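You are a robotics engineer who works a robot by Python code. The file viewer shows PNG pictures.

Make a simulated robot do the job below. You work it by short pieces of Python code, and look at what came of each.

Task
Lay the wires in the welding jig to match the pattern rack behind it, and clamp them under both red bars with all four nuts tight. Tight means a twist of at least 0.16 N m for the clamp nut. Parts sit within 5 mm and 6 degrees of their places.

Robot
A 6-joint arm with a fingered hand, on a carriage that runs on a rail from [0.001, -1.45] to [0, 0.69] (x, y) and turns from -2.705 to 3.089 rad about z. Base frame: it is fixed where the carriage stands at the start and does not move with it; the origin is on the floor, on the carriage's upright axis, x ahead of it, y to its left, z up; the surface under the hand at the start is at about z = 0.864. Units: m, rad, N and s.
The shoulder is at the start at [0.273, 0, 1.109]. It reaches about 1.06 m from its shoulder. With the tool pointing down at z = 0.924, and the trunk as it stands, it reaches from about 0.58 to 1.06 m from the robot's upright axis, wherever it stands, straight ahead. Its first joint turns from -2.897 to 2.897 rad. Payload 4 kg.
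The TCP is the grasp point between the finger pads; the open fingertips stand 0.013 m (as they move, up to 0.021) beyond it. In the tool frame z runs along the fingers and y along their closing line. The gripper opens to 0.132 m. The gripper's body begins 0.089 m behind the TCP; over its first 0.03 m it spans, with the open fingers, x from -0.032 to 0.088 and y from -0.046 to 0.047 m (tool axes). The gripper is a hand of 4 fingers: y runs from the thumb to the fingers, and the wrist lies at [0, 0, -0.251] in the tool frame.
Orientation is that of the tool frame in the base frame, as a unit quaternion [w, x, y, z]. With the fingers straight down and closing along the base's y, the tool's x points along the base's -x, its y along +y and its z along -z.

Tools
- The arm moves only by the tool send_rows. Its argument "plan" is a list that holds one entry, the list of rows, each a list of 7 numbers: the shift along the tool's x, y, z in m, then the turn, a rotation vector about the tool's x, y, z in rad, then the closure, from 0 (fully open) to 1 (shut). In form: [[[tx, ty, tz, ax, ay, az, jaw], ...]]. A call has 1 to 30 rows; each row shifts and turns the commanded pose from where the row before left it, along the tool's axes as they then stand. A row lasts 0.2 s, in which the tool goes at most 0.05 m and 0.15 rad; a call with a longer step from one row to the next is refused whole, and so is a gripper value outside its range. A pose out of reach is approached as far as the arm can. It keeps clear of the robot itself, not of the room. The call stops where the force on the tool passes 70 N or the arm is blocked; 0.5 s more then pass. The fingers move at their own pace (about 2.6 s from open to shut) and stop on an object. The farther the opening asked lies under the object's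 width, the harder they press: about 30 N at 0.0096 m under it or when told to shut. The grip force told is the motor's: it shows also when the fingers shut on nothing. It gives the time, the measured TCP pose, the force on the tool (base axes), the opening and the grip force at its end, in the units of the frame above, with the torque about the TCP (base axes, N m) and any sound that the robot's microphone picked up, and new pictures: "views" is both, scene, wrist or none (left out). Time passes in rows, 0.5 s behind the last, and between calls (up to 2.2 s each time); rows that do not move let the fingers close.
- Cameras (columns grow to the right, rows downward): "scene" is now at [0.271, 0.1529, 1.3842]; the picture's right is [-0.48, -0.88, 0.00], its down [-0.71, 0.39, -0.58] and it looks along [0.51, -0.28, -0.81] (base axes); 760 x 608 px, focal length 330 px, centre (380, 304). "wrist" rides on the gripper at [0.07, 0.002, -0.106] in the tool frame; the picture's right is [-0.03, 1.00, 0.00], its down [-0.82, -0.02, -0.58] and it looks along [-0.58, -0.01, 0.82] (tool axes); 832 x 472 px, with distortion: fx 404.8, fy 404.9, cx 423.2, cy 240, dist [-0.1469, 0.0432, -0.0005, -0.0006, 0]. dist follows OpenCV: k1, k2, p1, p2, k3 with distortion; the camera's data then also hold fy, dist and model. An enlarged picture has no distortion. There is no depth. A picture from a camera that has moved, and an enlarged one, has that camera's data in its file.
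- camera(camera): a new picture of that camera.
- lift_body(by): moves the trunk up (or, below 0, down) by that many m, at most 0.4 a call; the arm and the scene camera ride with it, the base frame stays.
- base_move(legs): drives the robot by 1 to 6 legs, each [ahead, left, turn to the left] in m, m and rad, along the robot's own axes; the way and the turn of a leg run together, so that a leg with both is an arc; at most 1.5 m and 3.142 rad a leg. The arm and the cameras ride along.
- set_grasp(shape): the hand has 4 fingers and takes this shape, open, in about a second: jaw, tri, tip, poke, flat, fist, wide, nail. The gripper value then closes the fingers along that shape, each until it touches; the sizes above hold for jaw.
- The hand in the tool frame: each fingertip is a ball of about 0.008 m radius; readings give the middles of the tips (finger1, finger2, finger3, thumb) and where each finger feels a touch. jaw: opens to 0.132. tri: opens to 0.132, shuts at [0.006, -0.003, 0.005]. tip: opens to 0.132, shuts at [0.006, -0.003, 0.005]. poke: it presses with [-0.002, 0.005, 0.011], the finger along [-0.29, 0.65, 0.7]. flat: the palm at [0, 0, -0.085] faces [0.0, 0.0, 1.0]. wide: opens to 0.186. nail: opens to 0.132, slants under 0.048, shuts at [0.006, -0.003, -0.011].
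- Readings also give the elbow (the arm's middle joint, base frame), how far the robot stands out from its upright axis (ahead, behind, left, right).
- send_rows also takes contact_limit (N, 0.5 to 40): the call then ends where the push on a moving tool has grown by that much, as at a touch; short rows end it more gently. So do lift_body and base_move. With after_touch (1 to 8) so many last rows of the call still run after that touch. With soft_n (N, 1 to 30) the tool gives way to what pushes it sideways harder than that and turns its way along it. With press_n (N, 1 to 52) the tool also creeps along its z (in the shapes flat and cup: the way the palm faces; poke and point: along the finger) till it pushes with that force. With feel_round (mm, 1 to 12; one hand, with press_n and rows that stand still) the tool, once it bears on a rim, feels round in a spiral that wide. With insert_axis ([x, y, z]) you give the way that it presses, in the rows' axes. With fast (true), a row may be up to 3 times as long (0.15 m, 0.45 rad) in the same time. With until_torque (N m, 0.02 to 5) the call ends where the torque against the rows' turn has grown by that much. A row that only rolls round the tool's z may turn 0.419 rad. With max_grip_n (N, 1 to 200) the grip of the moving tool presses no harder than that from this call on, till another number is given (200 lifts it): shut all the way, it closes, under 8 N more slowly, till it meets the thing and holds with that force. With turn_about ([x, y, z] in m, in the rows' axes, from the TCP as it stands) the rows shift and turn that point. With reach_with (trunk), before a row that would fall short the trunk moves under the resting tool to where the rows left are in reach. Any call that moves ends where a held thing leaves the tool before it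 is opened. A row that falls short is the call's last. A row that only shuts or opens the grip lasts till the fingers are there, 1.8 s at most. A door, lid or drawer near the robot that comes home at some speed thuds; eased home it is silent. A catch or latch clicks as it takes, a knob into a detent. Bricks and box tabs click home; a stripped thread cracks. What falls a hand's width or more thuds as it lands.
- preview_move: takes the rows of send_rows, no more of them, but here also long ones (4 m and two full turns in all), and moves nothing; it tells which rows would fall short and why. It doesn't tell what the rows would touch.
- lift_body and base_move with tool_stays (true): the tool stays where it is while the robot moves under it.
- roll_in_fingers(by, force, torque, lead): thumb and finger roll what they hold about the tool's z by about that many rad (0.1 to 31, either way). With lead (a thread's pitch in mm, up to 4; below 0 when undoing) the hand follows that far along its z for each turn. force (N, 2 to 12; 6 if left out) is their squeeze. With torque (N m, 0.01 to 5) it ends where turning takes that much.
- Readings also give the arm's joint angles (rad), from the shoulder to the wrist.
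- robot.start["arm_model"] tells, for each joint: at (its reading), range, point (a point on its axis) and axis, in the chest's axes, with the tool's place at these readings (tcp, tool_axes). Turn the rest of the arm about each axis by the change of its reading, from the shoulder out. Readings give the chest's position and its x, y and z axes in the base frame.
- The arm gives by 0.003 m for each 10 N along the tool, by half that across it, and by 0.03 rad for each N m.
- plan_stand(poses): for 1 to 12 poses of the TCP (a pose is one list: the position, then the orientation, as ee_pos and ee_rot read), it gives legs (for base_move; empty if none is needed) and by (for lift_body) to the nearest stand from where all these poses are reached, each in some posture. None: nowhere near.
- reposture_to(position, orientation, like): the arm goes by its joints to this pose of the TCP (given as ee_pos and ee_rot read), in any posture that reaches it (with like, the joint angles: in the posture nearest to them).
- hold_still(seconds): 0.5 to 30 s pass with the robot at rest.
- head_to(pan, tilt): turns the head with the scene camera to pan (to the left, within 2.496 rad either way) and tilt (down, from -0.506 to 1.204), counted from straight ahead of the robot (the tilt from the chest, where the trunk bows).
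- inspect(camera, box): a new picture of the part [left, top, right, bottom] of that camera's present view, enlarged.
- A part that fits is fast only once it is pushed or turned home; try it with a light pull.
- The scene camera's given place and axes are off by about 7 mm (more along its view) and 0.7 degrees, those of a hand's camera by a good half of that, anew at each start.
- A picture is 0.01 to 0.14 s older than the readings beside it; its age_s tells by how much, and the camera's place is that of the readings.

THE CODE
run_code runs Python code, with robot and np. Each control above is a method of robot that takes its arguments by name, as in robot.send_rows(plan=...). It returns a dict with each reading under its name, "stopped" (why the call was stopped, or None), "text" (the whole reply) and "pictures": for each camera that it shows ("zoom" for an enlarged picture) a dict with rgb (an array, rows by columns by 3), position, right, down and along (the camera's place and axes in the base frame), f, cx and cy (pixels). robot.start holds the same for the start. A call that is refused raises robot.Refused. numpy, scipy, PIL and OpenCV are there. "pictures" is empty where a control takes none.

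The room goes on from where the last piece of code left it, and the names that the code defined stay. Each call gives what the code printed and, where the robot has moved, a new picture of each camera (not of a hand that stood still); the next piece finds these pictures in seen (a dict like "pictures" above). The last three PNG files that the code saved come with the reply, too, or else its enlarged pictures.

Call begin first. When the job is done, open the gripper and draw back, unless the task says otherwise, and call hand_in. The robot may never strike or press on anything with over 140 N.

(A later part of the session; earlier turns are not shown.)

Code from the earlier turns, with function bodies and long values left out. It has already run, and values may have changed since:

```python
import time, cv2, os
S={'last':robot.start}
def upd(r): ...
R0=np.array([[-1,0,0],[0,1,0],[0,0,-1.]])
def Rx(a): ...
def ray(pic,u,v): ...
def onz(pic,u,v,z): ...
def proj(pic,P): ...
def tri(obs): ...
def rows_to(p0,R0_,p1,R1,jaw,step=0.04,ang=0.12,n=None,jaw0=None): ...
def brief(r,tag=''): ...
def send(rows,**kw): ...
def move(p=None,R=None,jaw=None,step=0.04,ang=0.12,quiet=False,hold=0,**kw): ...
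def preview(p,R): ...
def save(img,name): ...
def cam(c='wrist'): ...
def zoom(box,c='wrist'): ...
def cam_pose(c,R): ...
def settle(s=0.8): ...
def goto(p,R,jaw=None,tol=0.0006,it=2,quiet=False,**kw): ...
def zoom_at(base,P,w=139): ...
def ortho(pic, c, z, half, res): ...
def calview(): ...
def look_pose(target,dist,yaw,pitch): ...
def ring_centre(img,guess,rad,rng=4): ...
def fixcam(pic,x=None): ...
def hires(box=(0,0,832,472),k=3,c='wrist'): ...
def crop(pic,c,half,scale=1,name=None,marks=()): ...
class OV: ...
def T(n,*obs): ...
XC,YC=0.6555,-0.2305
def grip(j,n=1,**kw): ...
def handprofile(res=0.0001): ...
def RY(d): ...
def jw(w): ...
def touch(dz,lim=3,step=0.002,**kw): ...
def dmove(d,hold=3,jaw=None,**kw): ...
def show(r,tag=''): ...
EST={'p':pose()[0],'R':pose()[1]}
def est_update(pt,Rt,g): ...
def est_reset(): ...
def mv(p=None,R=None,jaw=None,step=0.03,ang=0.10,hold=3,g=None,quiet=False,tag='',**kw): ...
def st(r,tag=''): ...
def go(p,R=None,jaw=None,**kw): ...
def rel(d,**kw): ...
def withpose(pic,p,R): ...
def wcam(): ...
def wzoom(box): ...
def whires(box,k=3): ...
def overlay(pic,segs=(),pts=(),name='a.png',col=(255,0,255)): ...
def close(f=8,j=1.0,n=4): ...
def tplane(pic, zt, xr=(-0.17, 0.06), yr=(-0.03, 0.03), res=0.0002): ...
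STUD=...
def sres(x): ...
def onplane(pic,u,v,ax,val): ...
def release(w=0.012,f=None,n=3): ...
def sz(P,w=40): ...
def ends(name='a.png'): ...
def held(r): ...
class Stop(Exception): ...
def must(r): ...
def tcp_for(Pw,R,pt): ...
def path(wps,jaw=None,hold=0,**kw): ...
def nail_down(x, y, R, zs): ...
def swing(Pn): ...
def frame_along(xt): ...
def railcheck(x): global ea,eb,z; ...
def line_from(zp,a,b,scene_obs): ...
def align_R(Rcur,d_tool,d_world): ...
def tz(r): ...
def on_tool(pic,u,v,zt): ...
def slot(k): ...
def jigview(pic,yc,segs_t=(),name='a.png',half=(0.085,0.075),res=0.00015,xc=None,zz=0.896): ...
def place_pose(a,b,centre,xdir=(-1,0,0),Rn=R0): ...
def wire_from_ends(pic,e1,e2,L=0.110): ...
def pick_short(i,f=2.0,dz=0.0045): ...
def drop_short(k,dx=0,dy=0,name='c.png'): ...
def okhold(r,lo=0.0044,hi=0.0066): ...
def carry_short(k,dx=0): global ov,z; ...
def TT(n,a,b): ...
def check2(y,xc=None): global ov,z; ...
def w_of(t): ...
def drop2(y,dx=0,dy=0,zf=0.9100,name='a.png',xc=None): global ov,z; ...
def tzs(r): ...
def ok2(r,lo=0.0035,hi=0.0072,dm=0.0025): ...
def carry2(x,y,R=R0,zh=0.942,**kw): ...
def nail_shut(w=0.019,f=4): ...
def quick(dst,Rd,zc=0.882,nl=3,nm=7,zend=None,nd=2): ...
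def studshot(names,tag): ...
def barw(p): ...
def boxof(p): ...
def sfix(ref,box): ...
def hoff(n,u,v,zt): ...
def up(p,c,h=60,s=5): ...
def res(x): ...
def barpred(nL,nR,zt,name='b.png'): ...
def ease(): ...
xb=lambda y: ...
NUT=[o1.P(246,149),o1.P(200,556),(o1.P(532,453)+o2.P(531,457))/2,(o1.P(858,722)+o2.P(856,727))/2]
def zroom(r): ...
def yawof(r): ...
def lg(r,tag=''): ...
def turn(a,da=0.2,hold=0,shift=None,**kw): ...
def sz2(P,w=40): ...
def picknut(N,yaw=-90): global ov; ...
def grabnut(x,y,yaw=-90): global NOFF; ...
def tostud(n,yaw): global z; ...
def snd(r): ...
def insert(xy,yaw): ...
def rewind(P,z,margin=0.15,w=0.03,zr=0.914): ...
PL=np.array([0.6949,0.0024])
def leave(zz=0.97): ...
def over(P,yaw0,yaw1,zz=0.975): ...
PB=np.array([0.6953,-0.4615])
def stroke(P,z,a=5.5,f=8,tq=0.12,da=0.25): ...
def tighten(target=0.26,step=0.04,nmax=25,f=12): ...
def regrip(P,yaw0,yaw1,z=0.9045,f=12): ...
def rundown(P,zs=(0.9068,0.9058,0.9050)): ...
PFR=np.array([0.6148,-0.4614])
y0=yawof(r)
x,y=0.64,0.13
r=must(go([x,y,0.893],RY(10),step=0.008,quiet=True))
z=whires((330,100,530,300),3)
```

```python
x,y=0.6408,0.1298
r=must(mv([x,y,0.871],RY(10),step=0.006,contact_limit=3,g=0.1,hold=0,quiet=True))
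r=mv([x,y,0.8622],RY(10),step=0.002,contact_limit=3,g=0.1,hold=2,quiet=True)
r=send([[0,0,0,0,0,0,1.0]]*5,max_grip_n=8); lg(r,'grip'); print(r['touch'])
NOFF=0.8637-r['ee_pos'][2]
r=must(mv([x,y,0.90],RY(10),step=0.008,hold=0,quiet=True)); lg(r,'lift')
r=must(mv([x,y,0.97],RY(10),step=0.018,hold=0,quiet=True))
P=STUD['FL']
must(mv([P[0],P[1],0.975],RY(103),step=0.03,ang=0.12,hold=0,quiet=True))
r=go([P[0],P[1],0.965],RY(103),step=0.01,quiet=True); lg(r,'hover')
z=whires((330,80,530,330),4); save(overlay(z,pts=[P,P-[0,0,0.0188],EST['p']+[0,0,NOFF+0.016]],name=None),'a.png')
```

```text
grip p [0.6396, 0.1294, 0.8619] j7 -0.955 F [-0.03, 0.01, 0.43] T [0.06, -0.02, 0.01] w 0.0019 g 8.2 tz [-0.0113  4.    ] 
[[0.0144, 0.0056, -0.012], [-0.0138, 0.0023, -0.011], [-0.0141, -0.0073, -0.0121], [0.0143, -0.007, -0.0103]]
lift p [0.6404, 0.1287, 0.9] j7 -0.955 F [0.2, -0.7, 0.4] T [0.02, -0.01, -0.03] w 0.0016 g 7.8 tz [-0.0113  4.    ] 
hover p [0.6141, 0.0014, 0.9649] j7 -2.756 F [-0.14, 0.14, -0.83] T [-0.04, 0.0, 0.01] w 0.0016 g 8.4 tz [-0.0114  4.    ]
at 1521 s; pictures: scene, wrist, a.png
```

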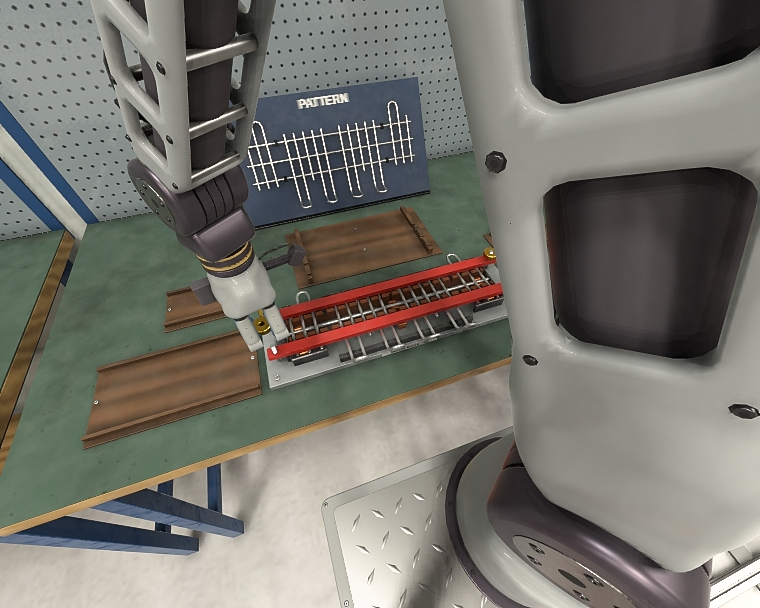

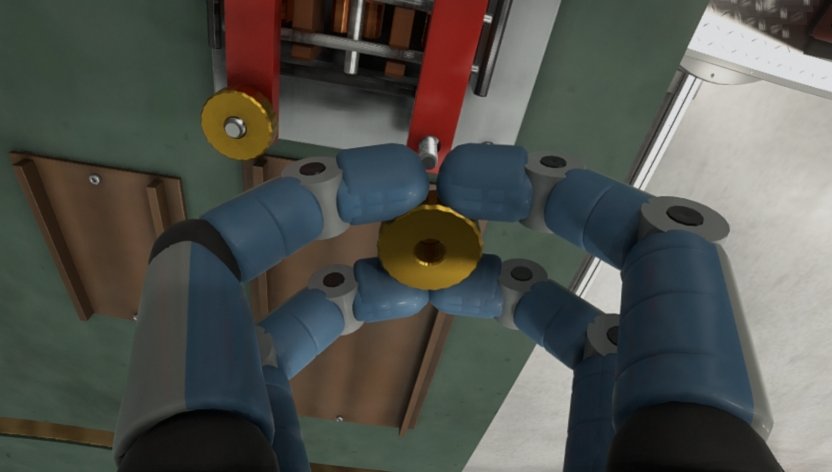

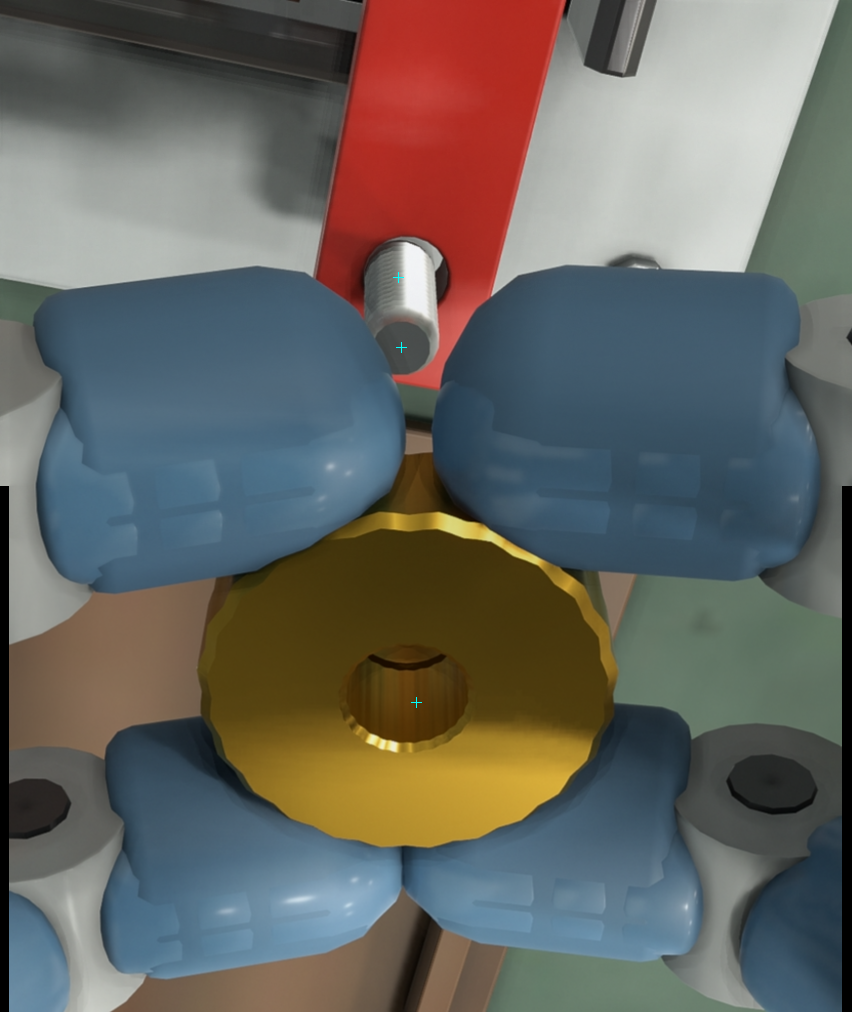

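```python
xy,ok=insert(STUD['FL'][:2]+0.0005*RY(103)[:2,1],103); print(xy,ok)
PFL=np.array([0.6149,0.0022])
if ok: r=rundown(PFL,zs=(0.9066,0.9058,0.9052))
```

```text
est [0.6143 0.0018 0.9058] rpy [  0.1   0.1 103.1] rd [0.6143, 0.0018, 0.9058] F [-1.5, 1.5, -2.3] T [0.0, -0.02, 0.03] w 0.0012 g 8.4 {'touch': [[0.014, 0.0059, -0.011], [-0.0144, 0.0028, -0.0111], [-0.0138, -0.0065, -0.011], [0.0134, -0.0056, -0.0114]]} stopped in row 23: the force on the tool changed by as much as was asked; the commanded pose now lies on the row's line, as far along as the tool got
in 14.3 mm p [0.6144, 0.0018, 0.9057] j7 -2.744 F [-2.72, 1.14, -1.41] T [0.01, -0.05, 0.01] w 0.0012 g 8.8 tz [-0.0116  4.    ] 
[0.6147 0.0019] True
 p [0.615, 0.0031, 0.9056] j7 -2.039 F [-2.8, 1.3, 0.0] T [0.0, -0.03, 0.0] w 0.0012 g 8.4 tz [-0.0117  4.    ] 
 p [0.6163, 0.0025, 0.9047] j7 -0.442 F [2.7, -2.0, 0.4] T [0.04, 0.03, 0.04] w 0.0013 g 8.2 tz [-0.0119  4.    ] 
 p [0.6149, 0.0006, 0.9047] j7 1.157 F [-0.7, -4.2, 0.9] T [0.04, 0.0, 0.07] w 0.0013 g 8.1 tz [-0.0118  4.    ] 
 p [0.6142, 0.0025, 0.9045] j7 2.759 F [-2.9, -0.8, 1.6] T [0.03, -0.02, 0.03] w 0.0013 g 8.4 tz [-0.0114  4.    ] 
grip p [0.615, 0.0029, 0.9042] j7 -2.861 F [-0.6, 0.28, 0.32] T [0.02, -0.03, -0.03] w 0.0017 g 8.0 tz [-0.0111  4.    ] 
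turned 5.50 p [0.6142, 0.0007, 0.9054] j7 2.641 F [-1.2, -3.3, -0.3] T [0.01, -0.02, 0.04] w 0.0009 g 8.0 tz [-0.0106  4.    ] 
grip p [0.6147, 0.004, 0.9046] j7 -2.794 F [-0.23, -0.01, -0.06] T [0.03, -0.02, 0.0] w 0.0051 g 6.0 tz [-0.0113  4.    ] 
turned 5.50 p [0.6124, 0.0018, 0.9049] j7 2.71 F [-1.1, -2.0, -0.9] T [0.04, 0.0, 0.06] w 0.0016 g 8.2 tz [-0.0107  4.    ] 
grip p [0.6147, 0.0012, 0.905] j7 -2.717 F [-0.13, 0.23, 0.04] T [-0.03, 0.0, -0.02] w 0.0045 g 5.6 tz [-0.0116  4.    ] 
turned 5.50 p [0.6164, 0.0016, 0.9046] j7 2.786 F [2.8, 0.1, 0.1] T [0.0, 0.04, 0.03] w 0.0005 g 7.9 tz [-0.0111  4.    ]
at 1584 s; pictures: scene, wrist, a.png
```

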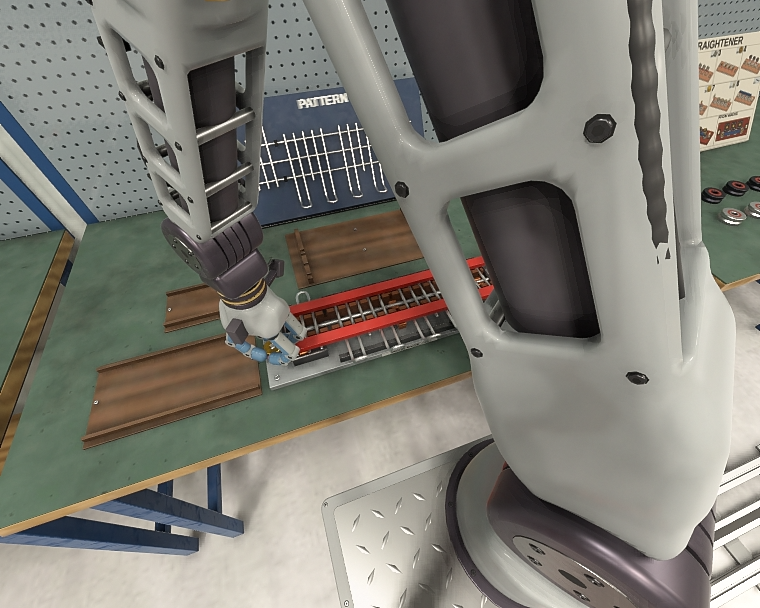

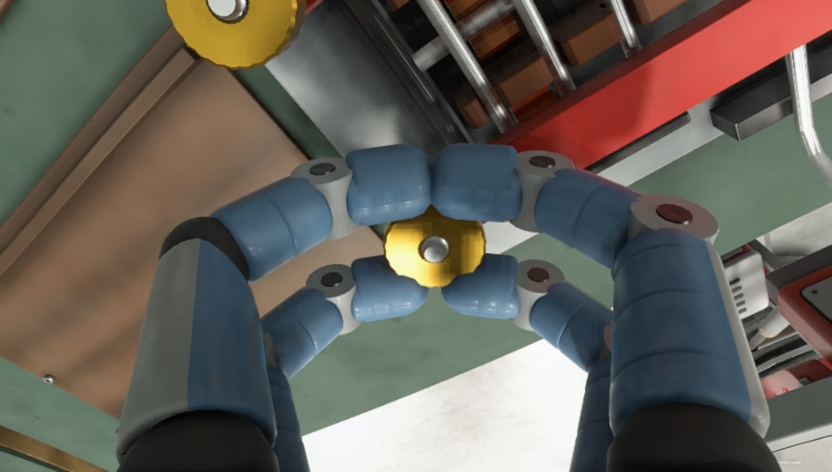

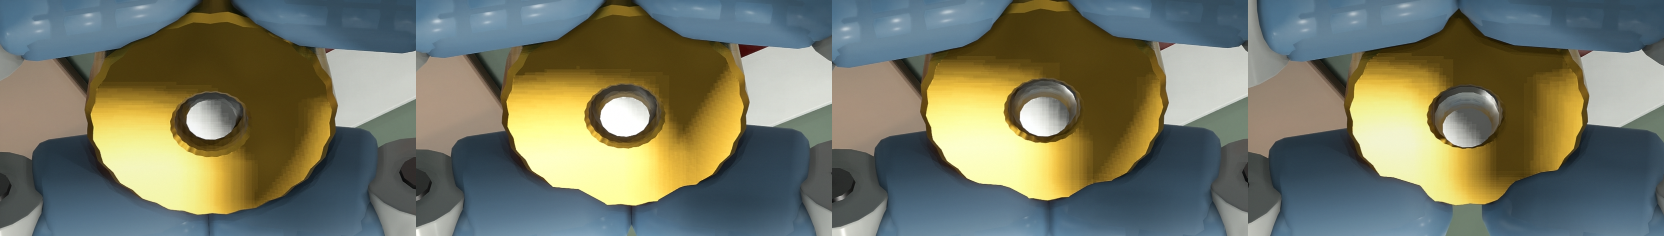

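```python
r=stroke(PFL,0.9048,a=4.5,tq=0.10,da=0.13)
r=leave(0.975); y0=yawof(r); print(y0,zroom(r))
r=over(PFR,y0,32)
r=stroke(PFR,0.9048,a=4.5,tq=0.10,da=0.13)
if r['stopped'] and 'torque' in r['stopped']:
    r=tighten()
    print([settle(0.5)['wrist_torque'][2] for i in range(4)])
save(wzoom((370,190,490,310))['rgb'],'a.png')
```

```text
grip p [0.6139, 0.0012, 0.9051] j7 -2.833 F [-0.99, -0.28, 0.27] T [0.03, 0.0, 0.0] w 0.0022 g 7.8 tz [-0.0106  4.    ] 
Traceback (most recent call last):
  File "code193", line 1, in <module>
    r=stroke(PFL,0.9048,a=4.5,tq=0.10,da=0.13)
  File "code181", line 6, in stroke
    r=turn(a,da=da,until_torque=tq,contact_limit=15); lg(r,'turned %.2f'%(r['joint angles'][6]-j0)); est_reset()
  File "code169", line 14, in turn
    r=send(rows,**kw); return r
  File "code3", line 15, in send
    r=robot.send_rows(plan=[rows],**kw); upd(r); S['jaw']=rows[-1][6]; return r
Refused: the rows must be a list of 1 to 30 entries
at 1594 s; pictures: scene, wrist
```

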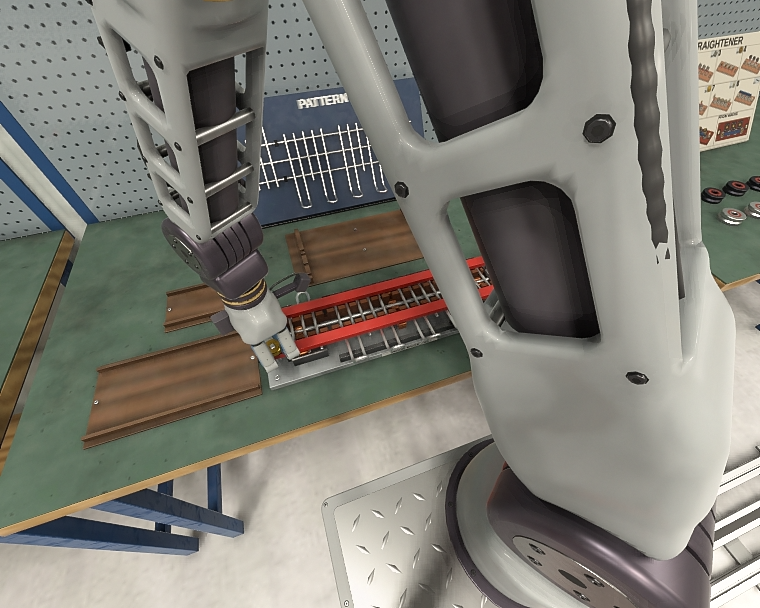

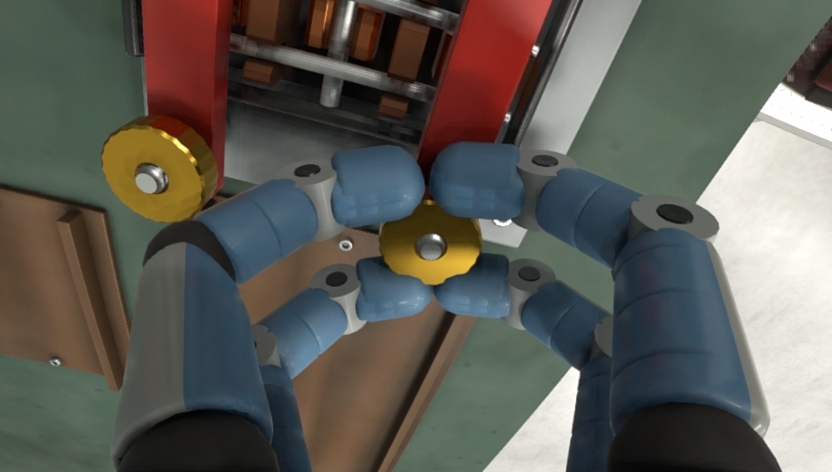

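```python
j0=S['last']['joint angles'][6]
r=turn(4.2,da=0.145,until_torque=0.10,contact_limit=15); lg(r,'turned %.2f'%(r['joint angles'][6]-j0)); est_reset()
r=leave(0.975); y0=yawof(r); print(y0,zroom(r))
r=over(PFR,y0,32)
r=stroke(PFR,0.9048,a=4.2,tq=0.10,da=0.145)
if r['stopped'] and 'torque' in r['stopped']:
    r=tighten()
    print([settle(0.5)['wrist_torque'][2] for i in range(4)])
save(wzoom((370,190,490,310))['rgb'],'a.png')
```

```text
turned 3.39 p [0.6148, 0.0015, 0.9034] j7 0.56 F [1.1, -0.8, 0.1] T [-0.01, 0.01, -0.07] w 0.0001 g 7.7 tz [-0.0115  4.    ] ['stopped in row 25: the torque grew by the amount asked; the commanded pose is now the measured one']
-86.35182763179286 [2.443, -3.491]
grip p [0.614, -0.4622, 0.9054] j7 -2.909 F [-0.16, 0.02, -0.12] T [0.02, -0.06, -0.01] w 0.0034 g 5.3 tz [-0.0076  3.    ] 
turned 3.20 p [0.6138, -0.4615, 0.906] j7 0.29 F [1.4, 1.2, -1.0] T [-0.05, 0.03, -0.19] w 0.0025 g 8.5 tz [-0.0052  3.    ] ['stopped in row 24: the torque grew by the amount asked; the commanded pose is now the measured one']
[(0.04, 0.04), (0.08, 0.14), (0.12, 0.2), (0.15, 0.28), (0.19, 0.27)]
 p [0.6137, -0.4615, 0.9056] j7 0.478 F [-0.2, 1.0, 0.7] T [-0.12, 0.19, 0.27] w 0.0022 g 12.1 tz [-0.0062  3.    ] 
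[0.23, 0.25, 0.23, 0.28]
at 1626 s; pictures: scene, wrist, a.png
```

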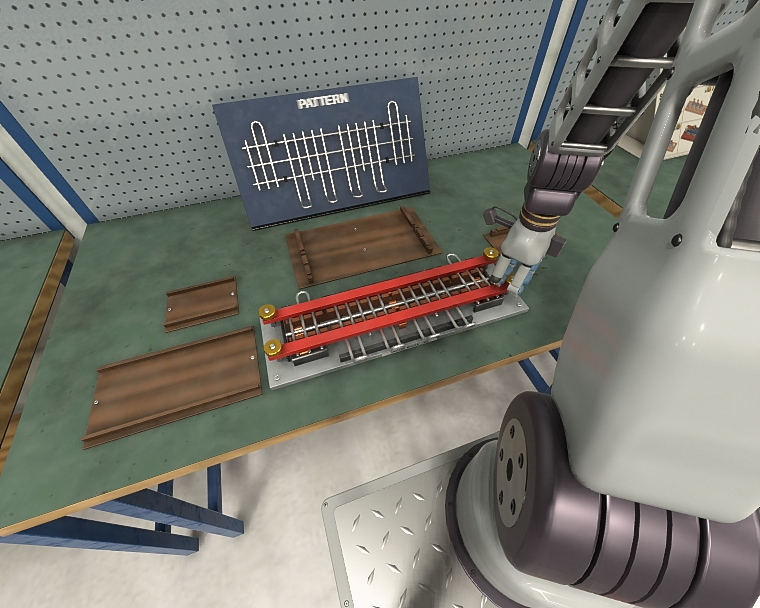

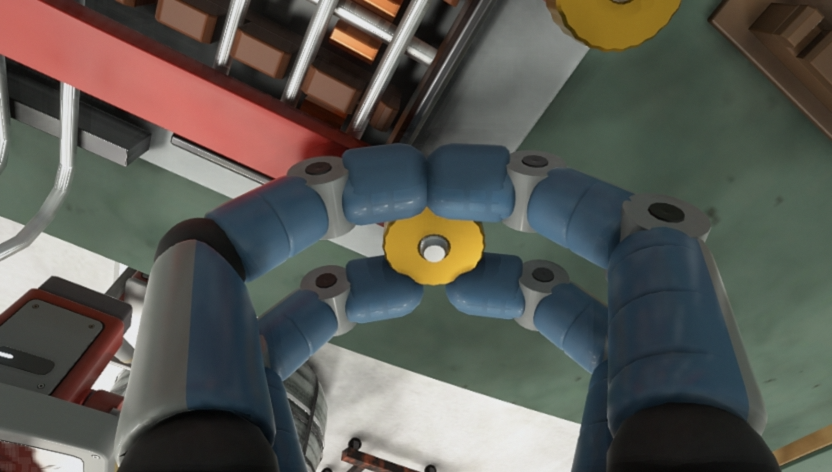

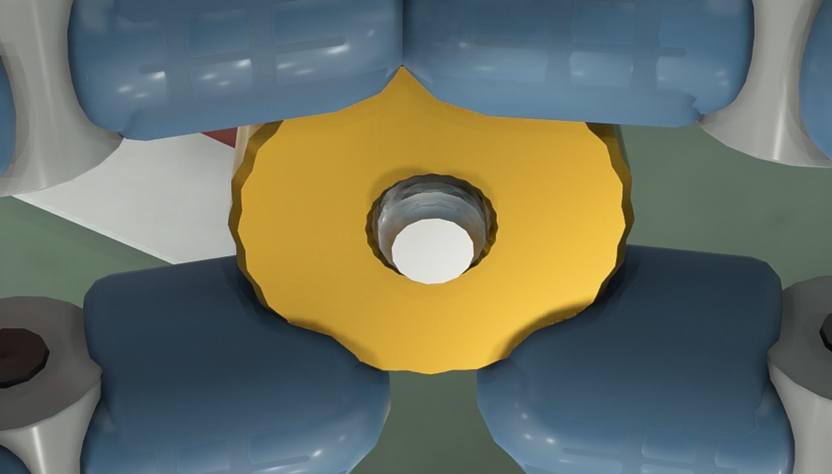

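```python
r=leave(0.935); y0=yawof(r); print(y0)
r=regrip(PFR,y0,-140,z=0.9032)
r=tighten(target=0.27)
print('FR',[settle(0.5)['wrist_torque'][2] for i in range(5)])
r=leave(0.975); y0=yawof(r); print(y0)
r=regrip(PFL,y0,-30,z=0.9035)
r=tighten(target=0.27)
print('FL',[settle(0.5)['wrist_torque'][2] for i in range(5)])
save(wzoom((370,190,490,310))['rgb'],'a.png')
```

```text
-149.2581044222611
baseline [0.02, 0.0, -0.01]
grip p [0.6165, -0.4613, 0.903] j7 0.293 F [-0.29, -0.32, 0.24] T [0.0, -0.03, -0.04] w 0.0018 g 8.2 tz [-0.0119  4.    ] 
[(0.03, 0.02), (0.08, 0.08), (0.11, 0.08), (0.14, 0.13), (0.18, 0.13), (0.23, 0.13), (0.27, 0.23), (0.3, 0.21), (0.34, 0.2), (0.37, 0.21), (0.42, 0.2), (0.47, 0.25), (0.5, 0.28), (0.55, 0.3)]
 p [0.6151, -0.4618, 0.9026] j7 0.84 F [0.4, -0.6, -0.1] T [0.02, -0.17, 0.3] w 0.0 g 11.8 tz [-0.0102  4.    ] 
FR [0.28, 0.26, 0.22, 0.26, 0.25]
-171.85326288724306
baseline [0.02, -0.02, -0.01]
grip p [0.6141, 0.0025, 0.9035] j7 -0.436 F [-0.61, -0.02, 0.04] T [0.01, 0.01, -0.01] w 0.0029 g 9.4 tz [-0.0109  4.    ] 
[(0.04, -0.02), (0.08, 0.06), (0.13, 0.11), (0.16, 0.16), (0.2, 0.23), (0.23, 0.24), (0.27, 0.23), (0.32, 0.24), (0.35, 0.26), (0.39, 0.27), (0.42, 0.3)]
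 p [0.6141, 0.0022, 0.9038] j7 -0.017 F [-1.3, -1.6, -0.1] T [0.1, 0.02, 0.3] w 0.0007 g 12.4 tz [-0.0113  3.    ] 
FL [0.27, 0.33, 0.29, 0.28, 0.3]
at 1675 s; pictures: scene, wrist, a.png
```

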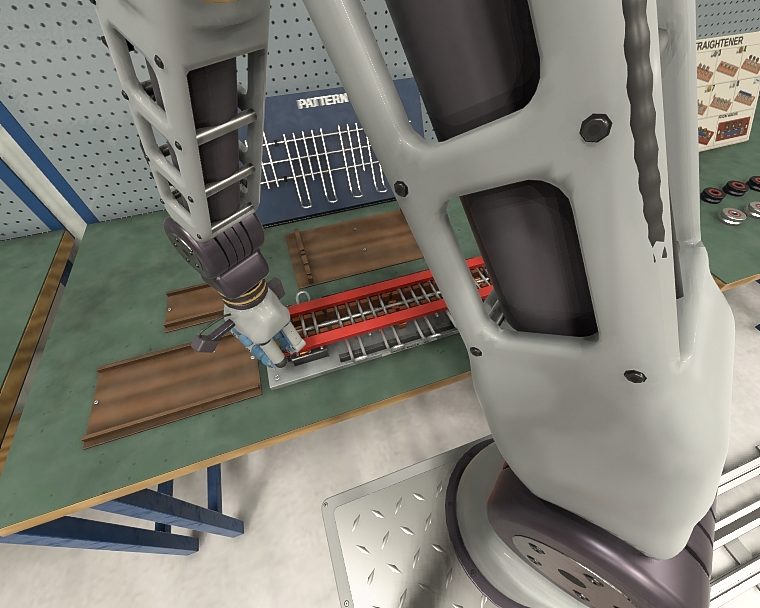

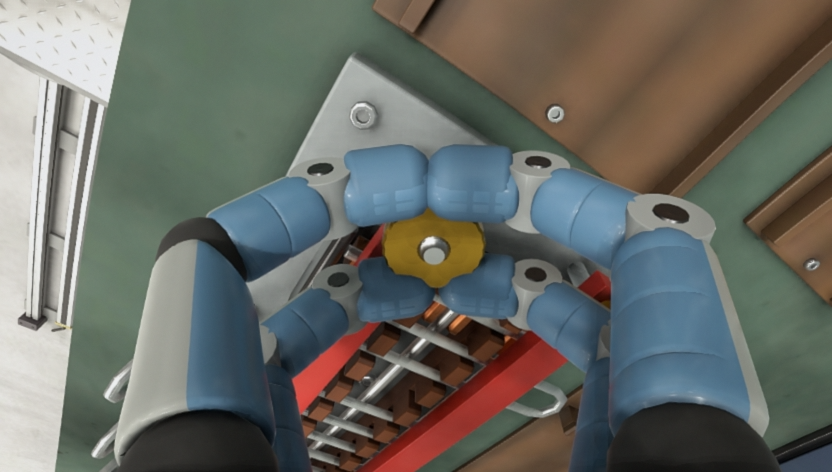

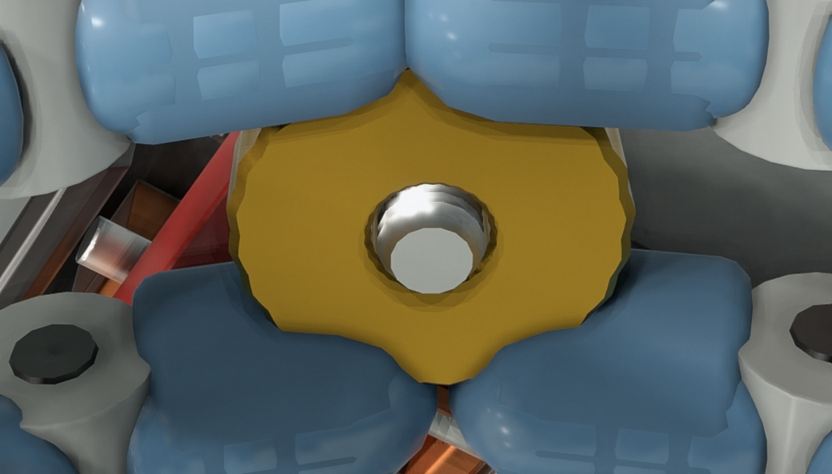

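```python
r=leave(0.975); y0=yawof(r); print(y0)
PARK=np.array([0.78,-0.25,1.05])
def park(y0):
    n=max(1,int(np.ceil(abs(-90-y0)/120))); p0=EST['p'].copy()
    for i in range(1,n+1): must(mv(p0+(PARK-p0)*i/n,RY(y0+(-90-y0)*i/n),step=0.035,ang=0.14,hold=0 if i<n else 2,quiet=True))
def nutview(n,P):
    # wrist look straight down on the nut
    R=RY(-90); r=go([P[0],P[1]-0.045,0.975],R,step=0.035,quiet=True)
    w_=wcam(); u,v=proj(w_,[P[0],P[1],0.918])[0]
    zz=wzoom([u-80,v-46,u+80,v+46]); return OV(zz,P,0.9175,(0.02,0.02),0.0001)
NP={'BL':PL,'FL':PFL,'BR':PB,'FR':PFR}
must(mv(EST['p'],RY(-90),jaw=jw(0.03),ang=0.14,hold=0,quiet=True))
V0={n:nutview(n,NP[n]) for n in ('FL','BL','BR','FR')}
save(np.hstack([V0[n].im for n in V0]),'a.png')
```

```text
-55.02613185004887
Traceback (most recent call last):
  File "code196", line 13, in <module>
    V0={n:nutview(n,NP[n]) for n in ('FL','BL','BR','FR')}
          ~~~~~~~^^^^^^^^^
  File "code196", line 10, in nutview
    zz=wzoom([u-80,v-46,u+80,v+46]); return OV(zz,P,0.9175,(0.02,0.02),0.0001)
  File "code20", line 39, in wzoom
    def wzoom(box): return withpose(zoom(box),EST['p'],EST['R'])
                                    ~~~~^^^^^
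  File "code3", line 34, in zoom
    r=robot.inspect(camera=c,box=[int(b) for b in box]); return r['pictures']['zoom']
Refused: -3 is not a number from 0 to 472
at 1682 s; pictures: scene, wrist
```

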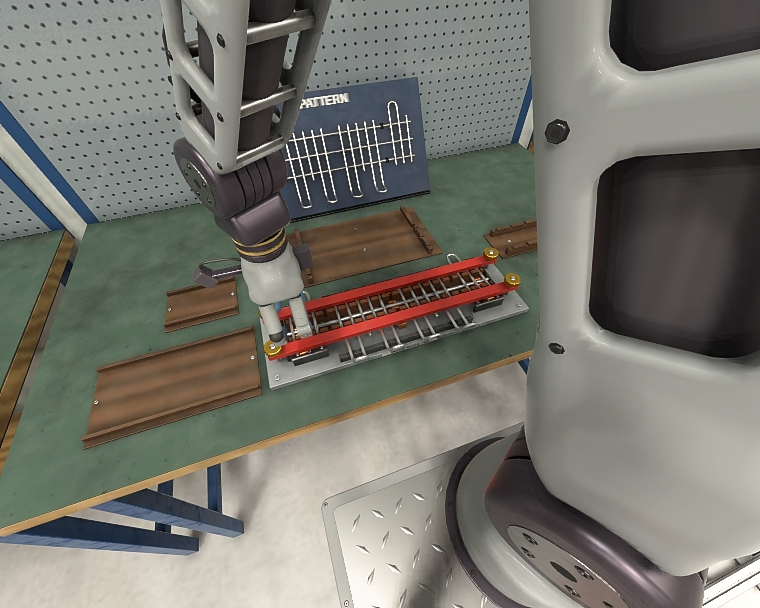

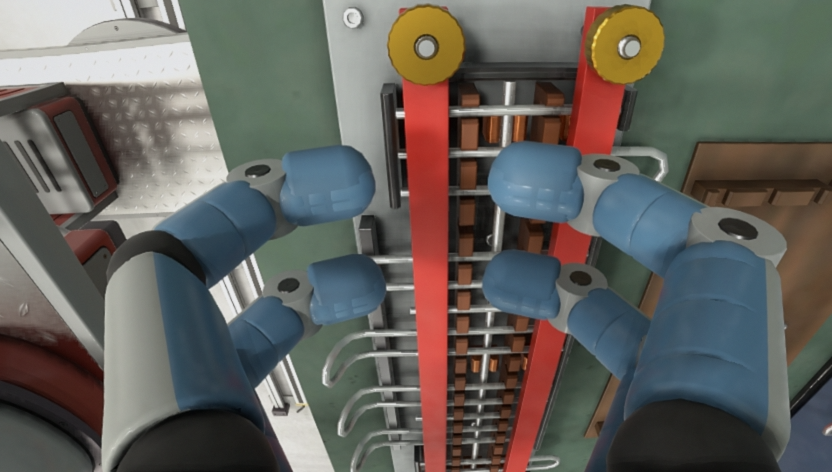

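```python
def nutview(n,P):
    R=RY(-90); r=go([P[0],P[1]-0.03,0.975],R,step=0.035,quiet=True)
    w_=wcam(); u,v=proj(w_,[P[0],P[1],0.918])[0]
    zz=wzoom([u-82,max(0,v-47),u+82,max(0,v-47)+94]); return OV(zz,P,0.9175,(0.02,0.02),0.0001)
def phase(o):
    im=cv2.GaussianBlur(o.im.astype(np.float32),(0,0),0.8); yl=np.minimum(im[...,0],im[...,1]*1.6)-im[...,2]*1.3
    g=(im[...,1]-im[...,2])/(im.sum(2)+30)
    m=(g>0.11)&(im[...,0]>=im[...,1]*0.98); m=cv2.morphologyEx(m.astype(np.uint8),cv2.MORPH_OPEN,np.ones((3,3)))
    cs,_=cv2.findContours(m,cv2.RETR_EXTERNAL,cv2.CHAIN_APPROX_NONE); c=max(cs,key=len)[:,0,:].astype(float)
    c=c[c[:,0]>200+20]   # far half: top rim against the background
    A=np.c_[2*c,np.ones(len(c))]; s=np.linalg.lstsq(A,(c**2).sum(1),rcond=None)[0]; d=c-s[:2]
    rr=np.hypot(*d.T); th=np.arctan2(d[:,1],d[:,0]); rr-=np.polyval(np.polyfit(th,rr,4),th)
    sp={k:(rr*np.exp(1j*k*th)).mean()*2 for k in range(16,37)}; k=max(sp,key=lambda k:abs(sp[k]))
    return k,round(abs(sp[k]),2),round(np.degrees(np.angle(sp[24]))/24,2)
V0={n:nutview(n,NP[n]) for n in ('FL','BL','BR','FR')}
save(np.hstack([V0[n].im for n in V0]),'a.png')
print({n:phase(V0[n]) for n in V0})
```

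```text
{'FL': (24, np.float64(1.39), np.float64(4.88)), 'BL': (24, np.float64(1.38), np.float64(-1.83)), 'BR': (24, np.float64(1.41), np.float64(4.51)), 'FR': (24, np.float64(1.4), np.float64(1.9))}
at 1693 s; pictures: scene, wrist, a.png
```

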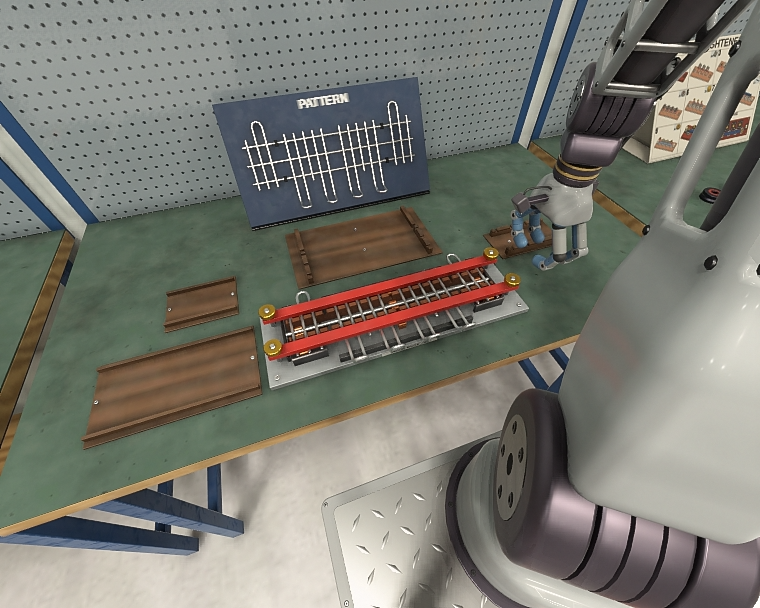

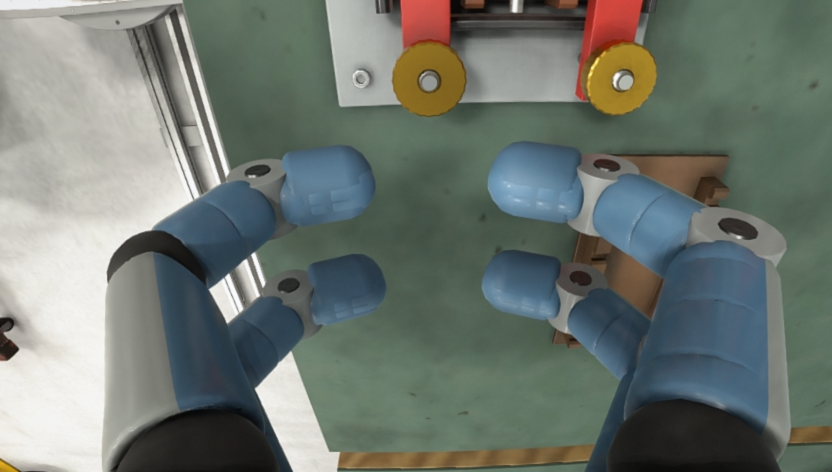

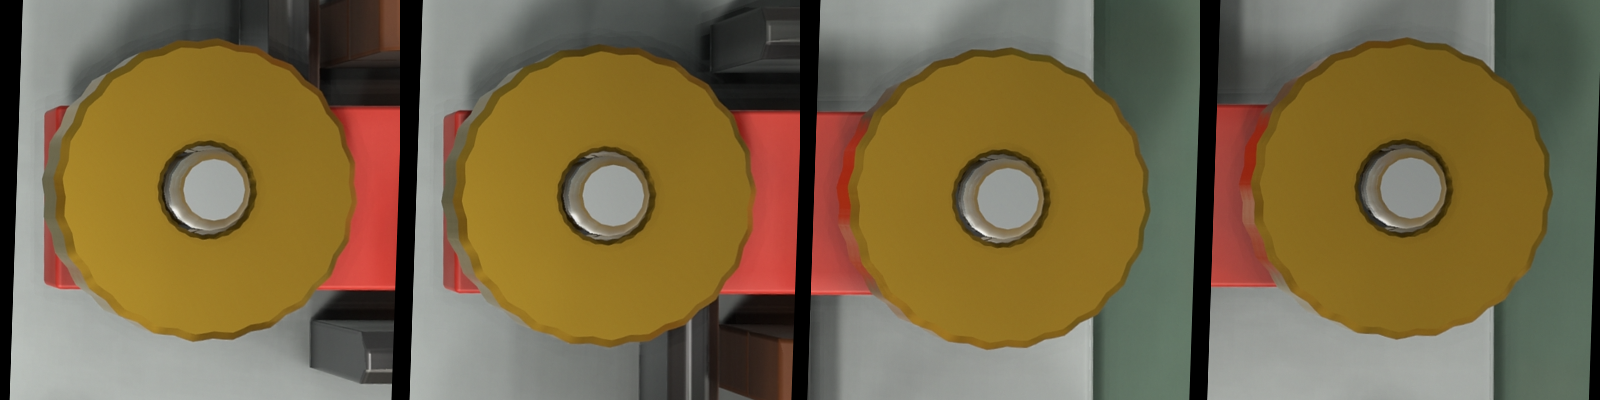

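```python
def proof(n,target=0.21,yaw=-70,z=0.9033):
    P=NP[n]
    r=regrip(P,-90,yaw,z=z); r=send([[0,0,0,0,0,0,1.0]]*5); lg(r,'settled')
    r=tighten(target=target,step=0.03,nmax=16)
    h=[settle(0.5)['wrist_torque'][2] for i in range(4)]
    r=leave(0.975); o=nutview(n,P); ph=phase(o); d=(ph[2]-PH[n]+4)%15-4
    print('==',n,'held',h,'mean %.2f'%np.mean(h),'turned deg %.1f'%d,ph[:2]); PH[n]=ph[2]; return d
PH={n:phase(V0[n])[2] for n in V0}
for n in ('FR','BR'): proof(n)
```

```text
baseline [0.01, 0.01, -0.01]
grip p [0.6163, -0.4628, 0.9024] j7 -0.923 F [1.43, 0.5, -0.08] T [-0.01, 0.03, 0.01] w 0.0029 g 11.9 tz [-0.0123  4.    ] 
settled p [0.6163, -0.4628, 0.9024] j7 -0.923 F [3.63, -0.45, 0.01] T [0.01, 0.01, 0.05] w 0.0028 g 12.0 tz [-0.0123  4.    ] 
[(0.03, 0.02), (0.06, 0.0), (0.09, -0.02), (0.12, 0.02), (0.15, 0.1), (0.18, 0.14), (0.2, 0.16), (0.24, 0.27)]
 p [0.6152, -0.4621, 0.9035] j7 -0.688 F [2.5, -3.8, 0.7] T [0.04, 0.03, 0.27] w 0.0 g 12.1 tz [-0.0114  4.    ] 
== FR held [0.22, 0.23, 0.18, 0.22] mean 0.21 turned deg 0.3 (24, np.float64(1.41))
baseline [0.03, -0.01, 0.0]
grip p [0.6964, -0.4607, 0.9016] j7 -0.817 F [0.76, 0.01, 0.14] T [-0.04, 0.02, 0.03] w 0.0038 g 8.6 tz [-0.0119  4.    ] 
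Traceback (most recent call last):
  File "code198", line 9, in <module>
    for n in ('FR','BR'): proof(n)
                          ~~~~~^^^
  File "code198", line 3, in proof
    r=regrip(P,-90,yaw,z=z); r=send([[0,0,0,0,0,0,1.0]]*5); lg(r,'settled')
  File "code183", line 7, in regrip
    if r['ee_pos'][2]<0.9018: raise Stop('too low')
                              ^^^^^^^^^^^^^^^^^^^^^
Stop: too low
at 1725 s; pictures: scene, wrist, 2368_zoom.png
```

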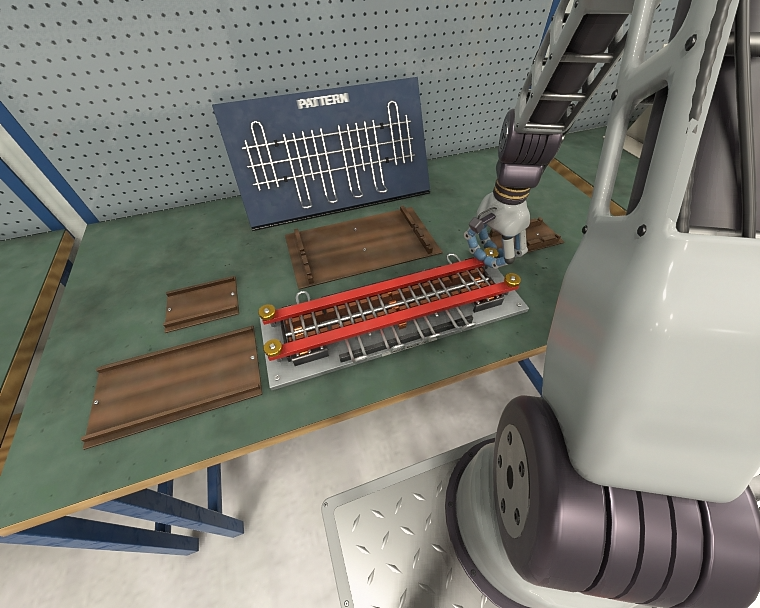

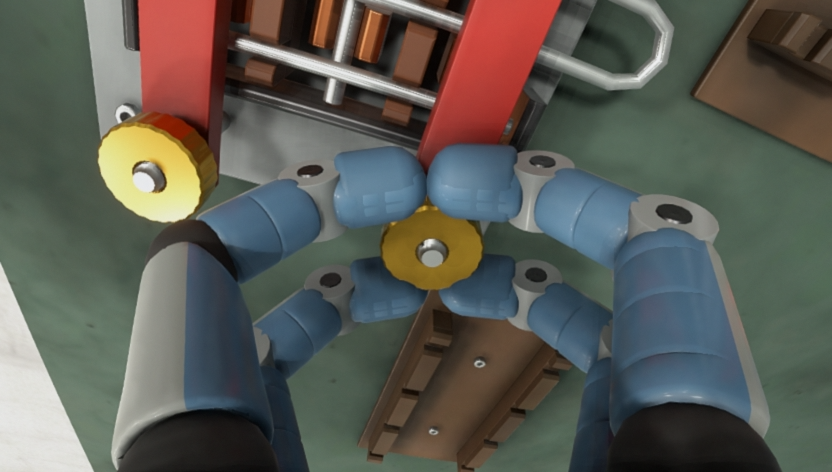

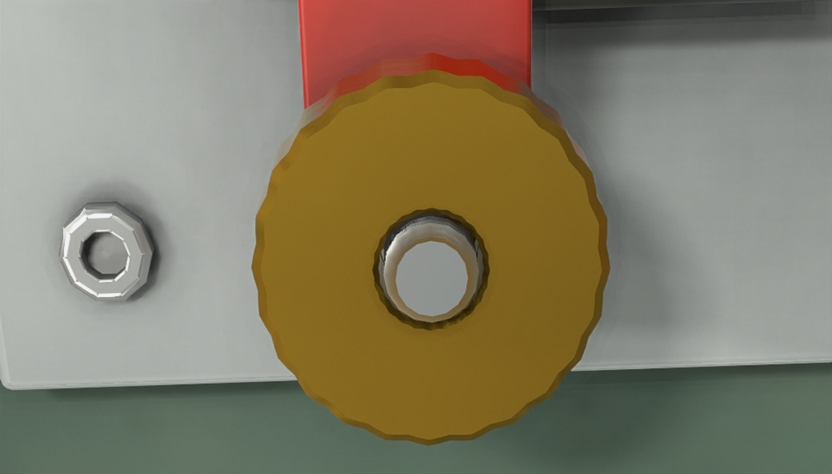

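```python
r=leave(0.975); must(mv(EST['p'],RY(-90),hold=0,quiet=True))
for n in ('BR','BL','FL'):
    try: proof(n,z=0.9040)
    except Stop as e:
        print(n,e); break
```

```text
baseline [-0.02, 0.02, 0.01]
grip p [0.6944, -0.4611, 0.9043] j7 -0.82 F [0.8, -0.2, 0.25] T [0.0, 0.01, 0.02] w 0.0023 g 8.6 tz [-0.0112  4.    ] 
settled p [0.6944, -0.4611, 0.9044] j7 -0.822 F [1.82, 0.17, 0.13] T [0.03, 0.04, -0.01] w 0.0022 g 8.3 tz [-0.0106  4.    ] 
[(0.03, 0.06), (0.06, 0.02), (0.09, 0.04), (0.12, 0.02), (0.15, 0.01), (0.18, 0.03), (0.2, 0.09), (0.23, 0.16), (0.26, 0.26)]
 p [0.6948, -0.4611, 0.9046] j7 -0.559 F [0.5, 1.8, -1.2] T [-0.06, -0.01, 0.26] w 0.0 g 11.8 tz [-0.0091  4.    ] 
== BR held [0.28, 0.22, 0.24, 0.21] mean 0.24 turned deg 0.5 (24, np.float64(1.41))
baseline [0.03, -0.04, 0.01]
grip p [0.6946, 0.0005, 0.9045] j7 0.164 F [1.2, -0.11, 0.09] T [-0.01, 0.04, 0.02] w 0.0029 g 11.7 tz [-0.0107  4.    ] 
settled p [0.6945, 0.0005, 0.9044] j7 0.168 F [2.38, 0.42, -0.3] T [-0.05, 0.0, 0.06] w 0.0023 g 12.3 tz [-0.0108  4.    ] 
[(0.04, 0.11), (0.06, 0.14), (0.1, 0.15), (0.13, 0.21), (0.16, 0.22)]
 p [0.6957, 0.0018, 0.9042] j7 0.328 F [4.7, -0.4, 0.0] T [-0.21, -0.04, 0.22] w 0.0012 g 11.6 tz [-0.0101  4.    ] 
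== BL held [0.21, 0.22, 0.21, 0.23] mean 0.22 turned deg -0.2 (24, np.float64(1.39))
baseline [-0.01, -0.02, 0.02]
grip p [0.6141, 0.0028, 0.9039] j7 0.271 F [-0.22, 0.02, 0.0] T [0.02, 0.01, -0.01] w 0.0026 g 8.0 tz [-0.012  4.   ] 
settled p [0.6141, 0.0028, 0.9039] j7 0.269 F [-0.38, -0.32, -0.17] T [0.02, 0.03, 0.02] w 0.0023 g 8.1 tz [-0.012  4.   ] 
[(0.02, -0.01), (0.06, 0.05), (0.1, 0.05), (0.12, 0.11), (0.15, 0.17), (0.18, 0.15), (0.2, 0.2), (0.23, 0.22)]
 p [0.6142, 0.0028, 0.9043] j7 0.497 F [-2.3, 0.5, -2.1] T [0.04, -0.02, 0.22] w 0.0003 g 12.1 tz [-0.0116  3.    ] 
== FL held [0.19, 0.2, 0.2, 0.21] mean 0.20 turned deg 0.0 (24, np.float64(1.34))
at 1802 s; pictures: scene, wrist, 2408_zoom.png, 2432_zoom.png, 2459_zoom.png
```

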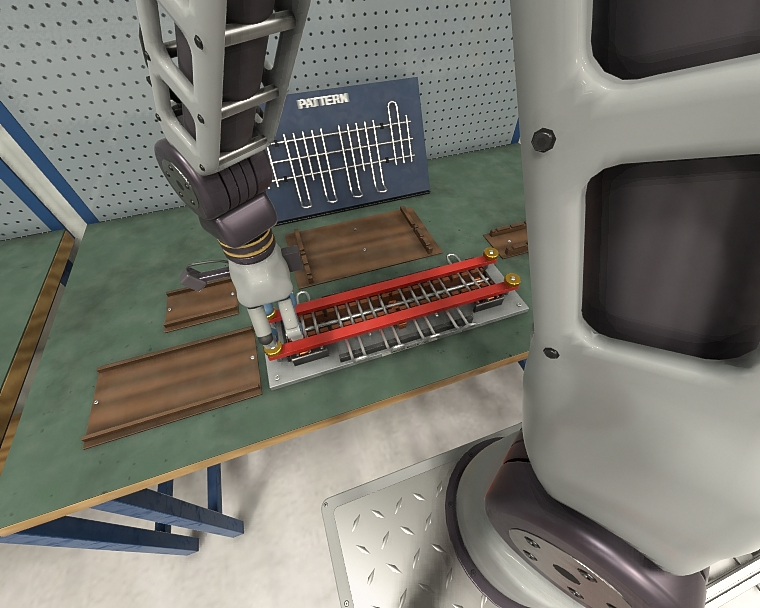

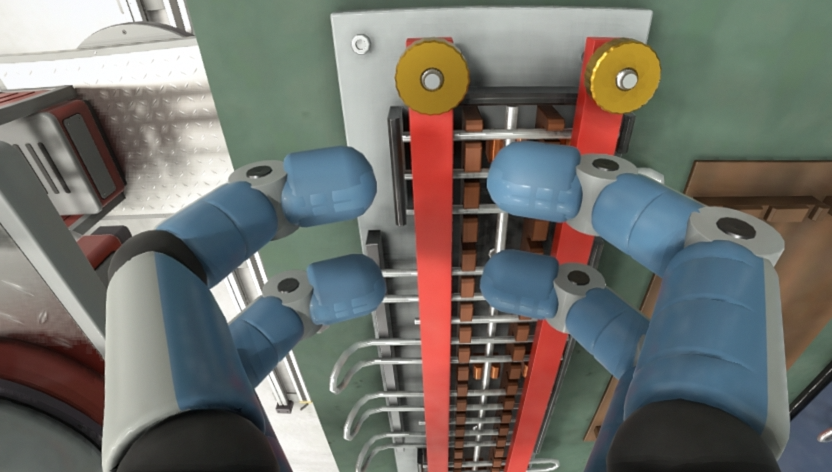

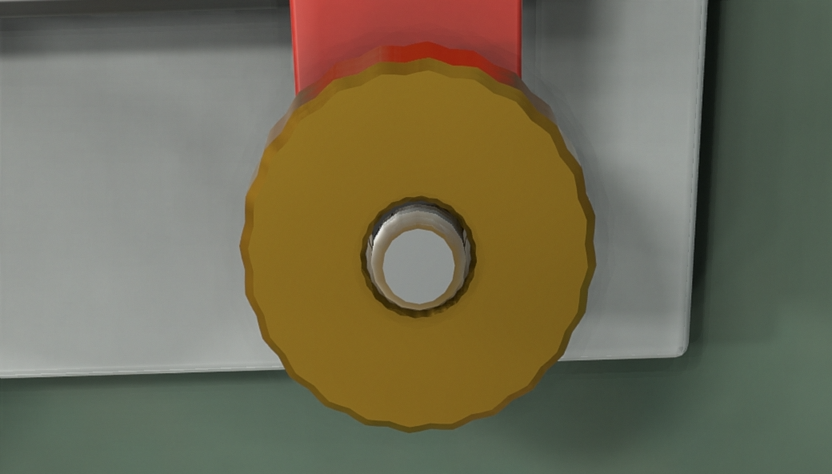

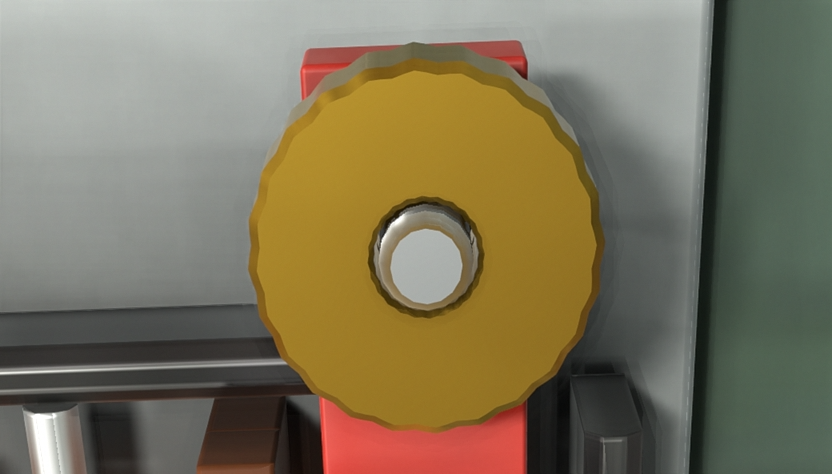

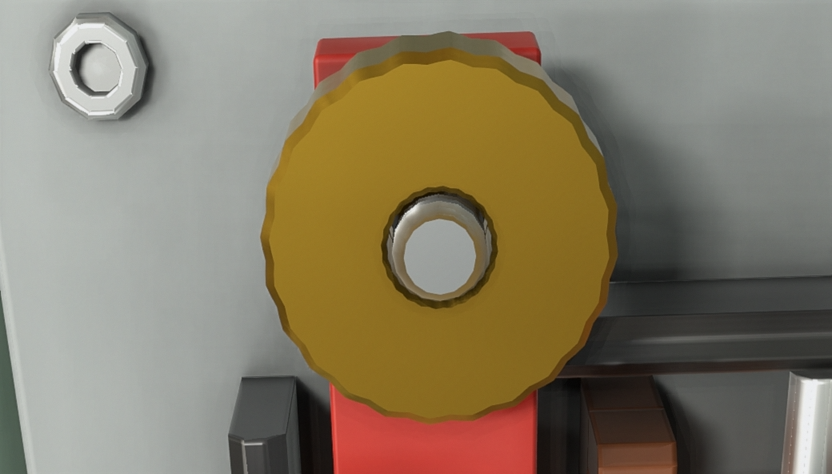

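```python
r=mv([0.66,-0.05,1.04],RY(-45),ang=0.14,hold=0,quiet=True)
upd(robot.set_grasp(shape='jaw')); S['jaw']=0
tiles=[]
ys=[YC+0.19,YC+0.065,YC-0.065,YC-0.19]
for y in ys:
    r=go([0.665,y,1.07],R0,jaw=0,step=0.035,ang=0.14,quiet=True)
    zz=whires((230,0,620,330),2); tiles.append(OV(zz,[0.655,YC],0.8905,(0.125,0.28),0.0004).im)
W=tiles[0].shape[1]; out=np.zeros_like(tiles[0]); edges=[0,int(W/2-0.1275/0.0004),W//2,int(W/2+0.1275/0.0004),W]
for i in range(4): out[:,edges[i]:edges[i+1]]=tiles[i][:,edges[i]:edges[i+1]]
save(out,'a.png')
r=mv([0.70,-0.62,1.12],R0,step=0.04)
s_=cam('scene'); save(zoom([205,70,440,235],'scene')['rgb'],'b.png'); save(zoom([245,215,545,400],'scene')['rgb'],'c.png')
```

```text
est [ 0.6998 -0.6198  1.1202] rpy [-0.1  0.1  0.1] rd [0.6996, -0.6196, 1.1203] F [0.4, -0.42, 0.29] T [0.0, -0.01, 0.01] w 0.1319 g 0.0
at 1816 s; pictures: scene, wrist, a.png, b.png, c.png
```

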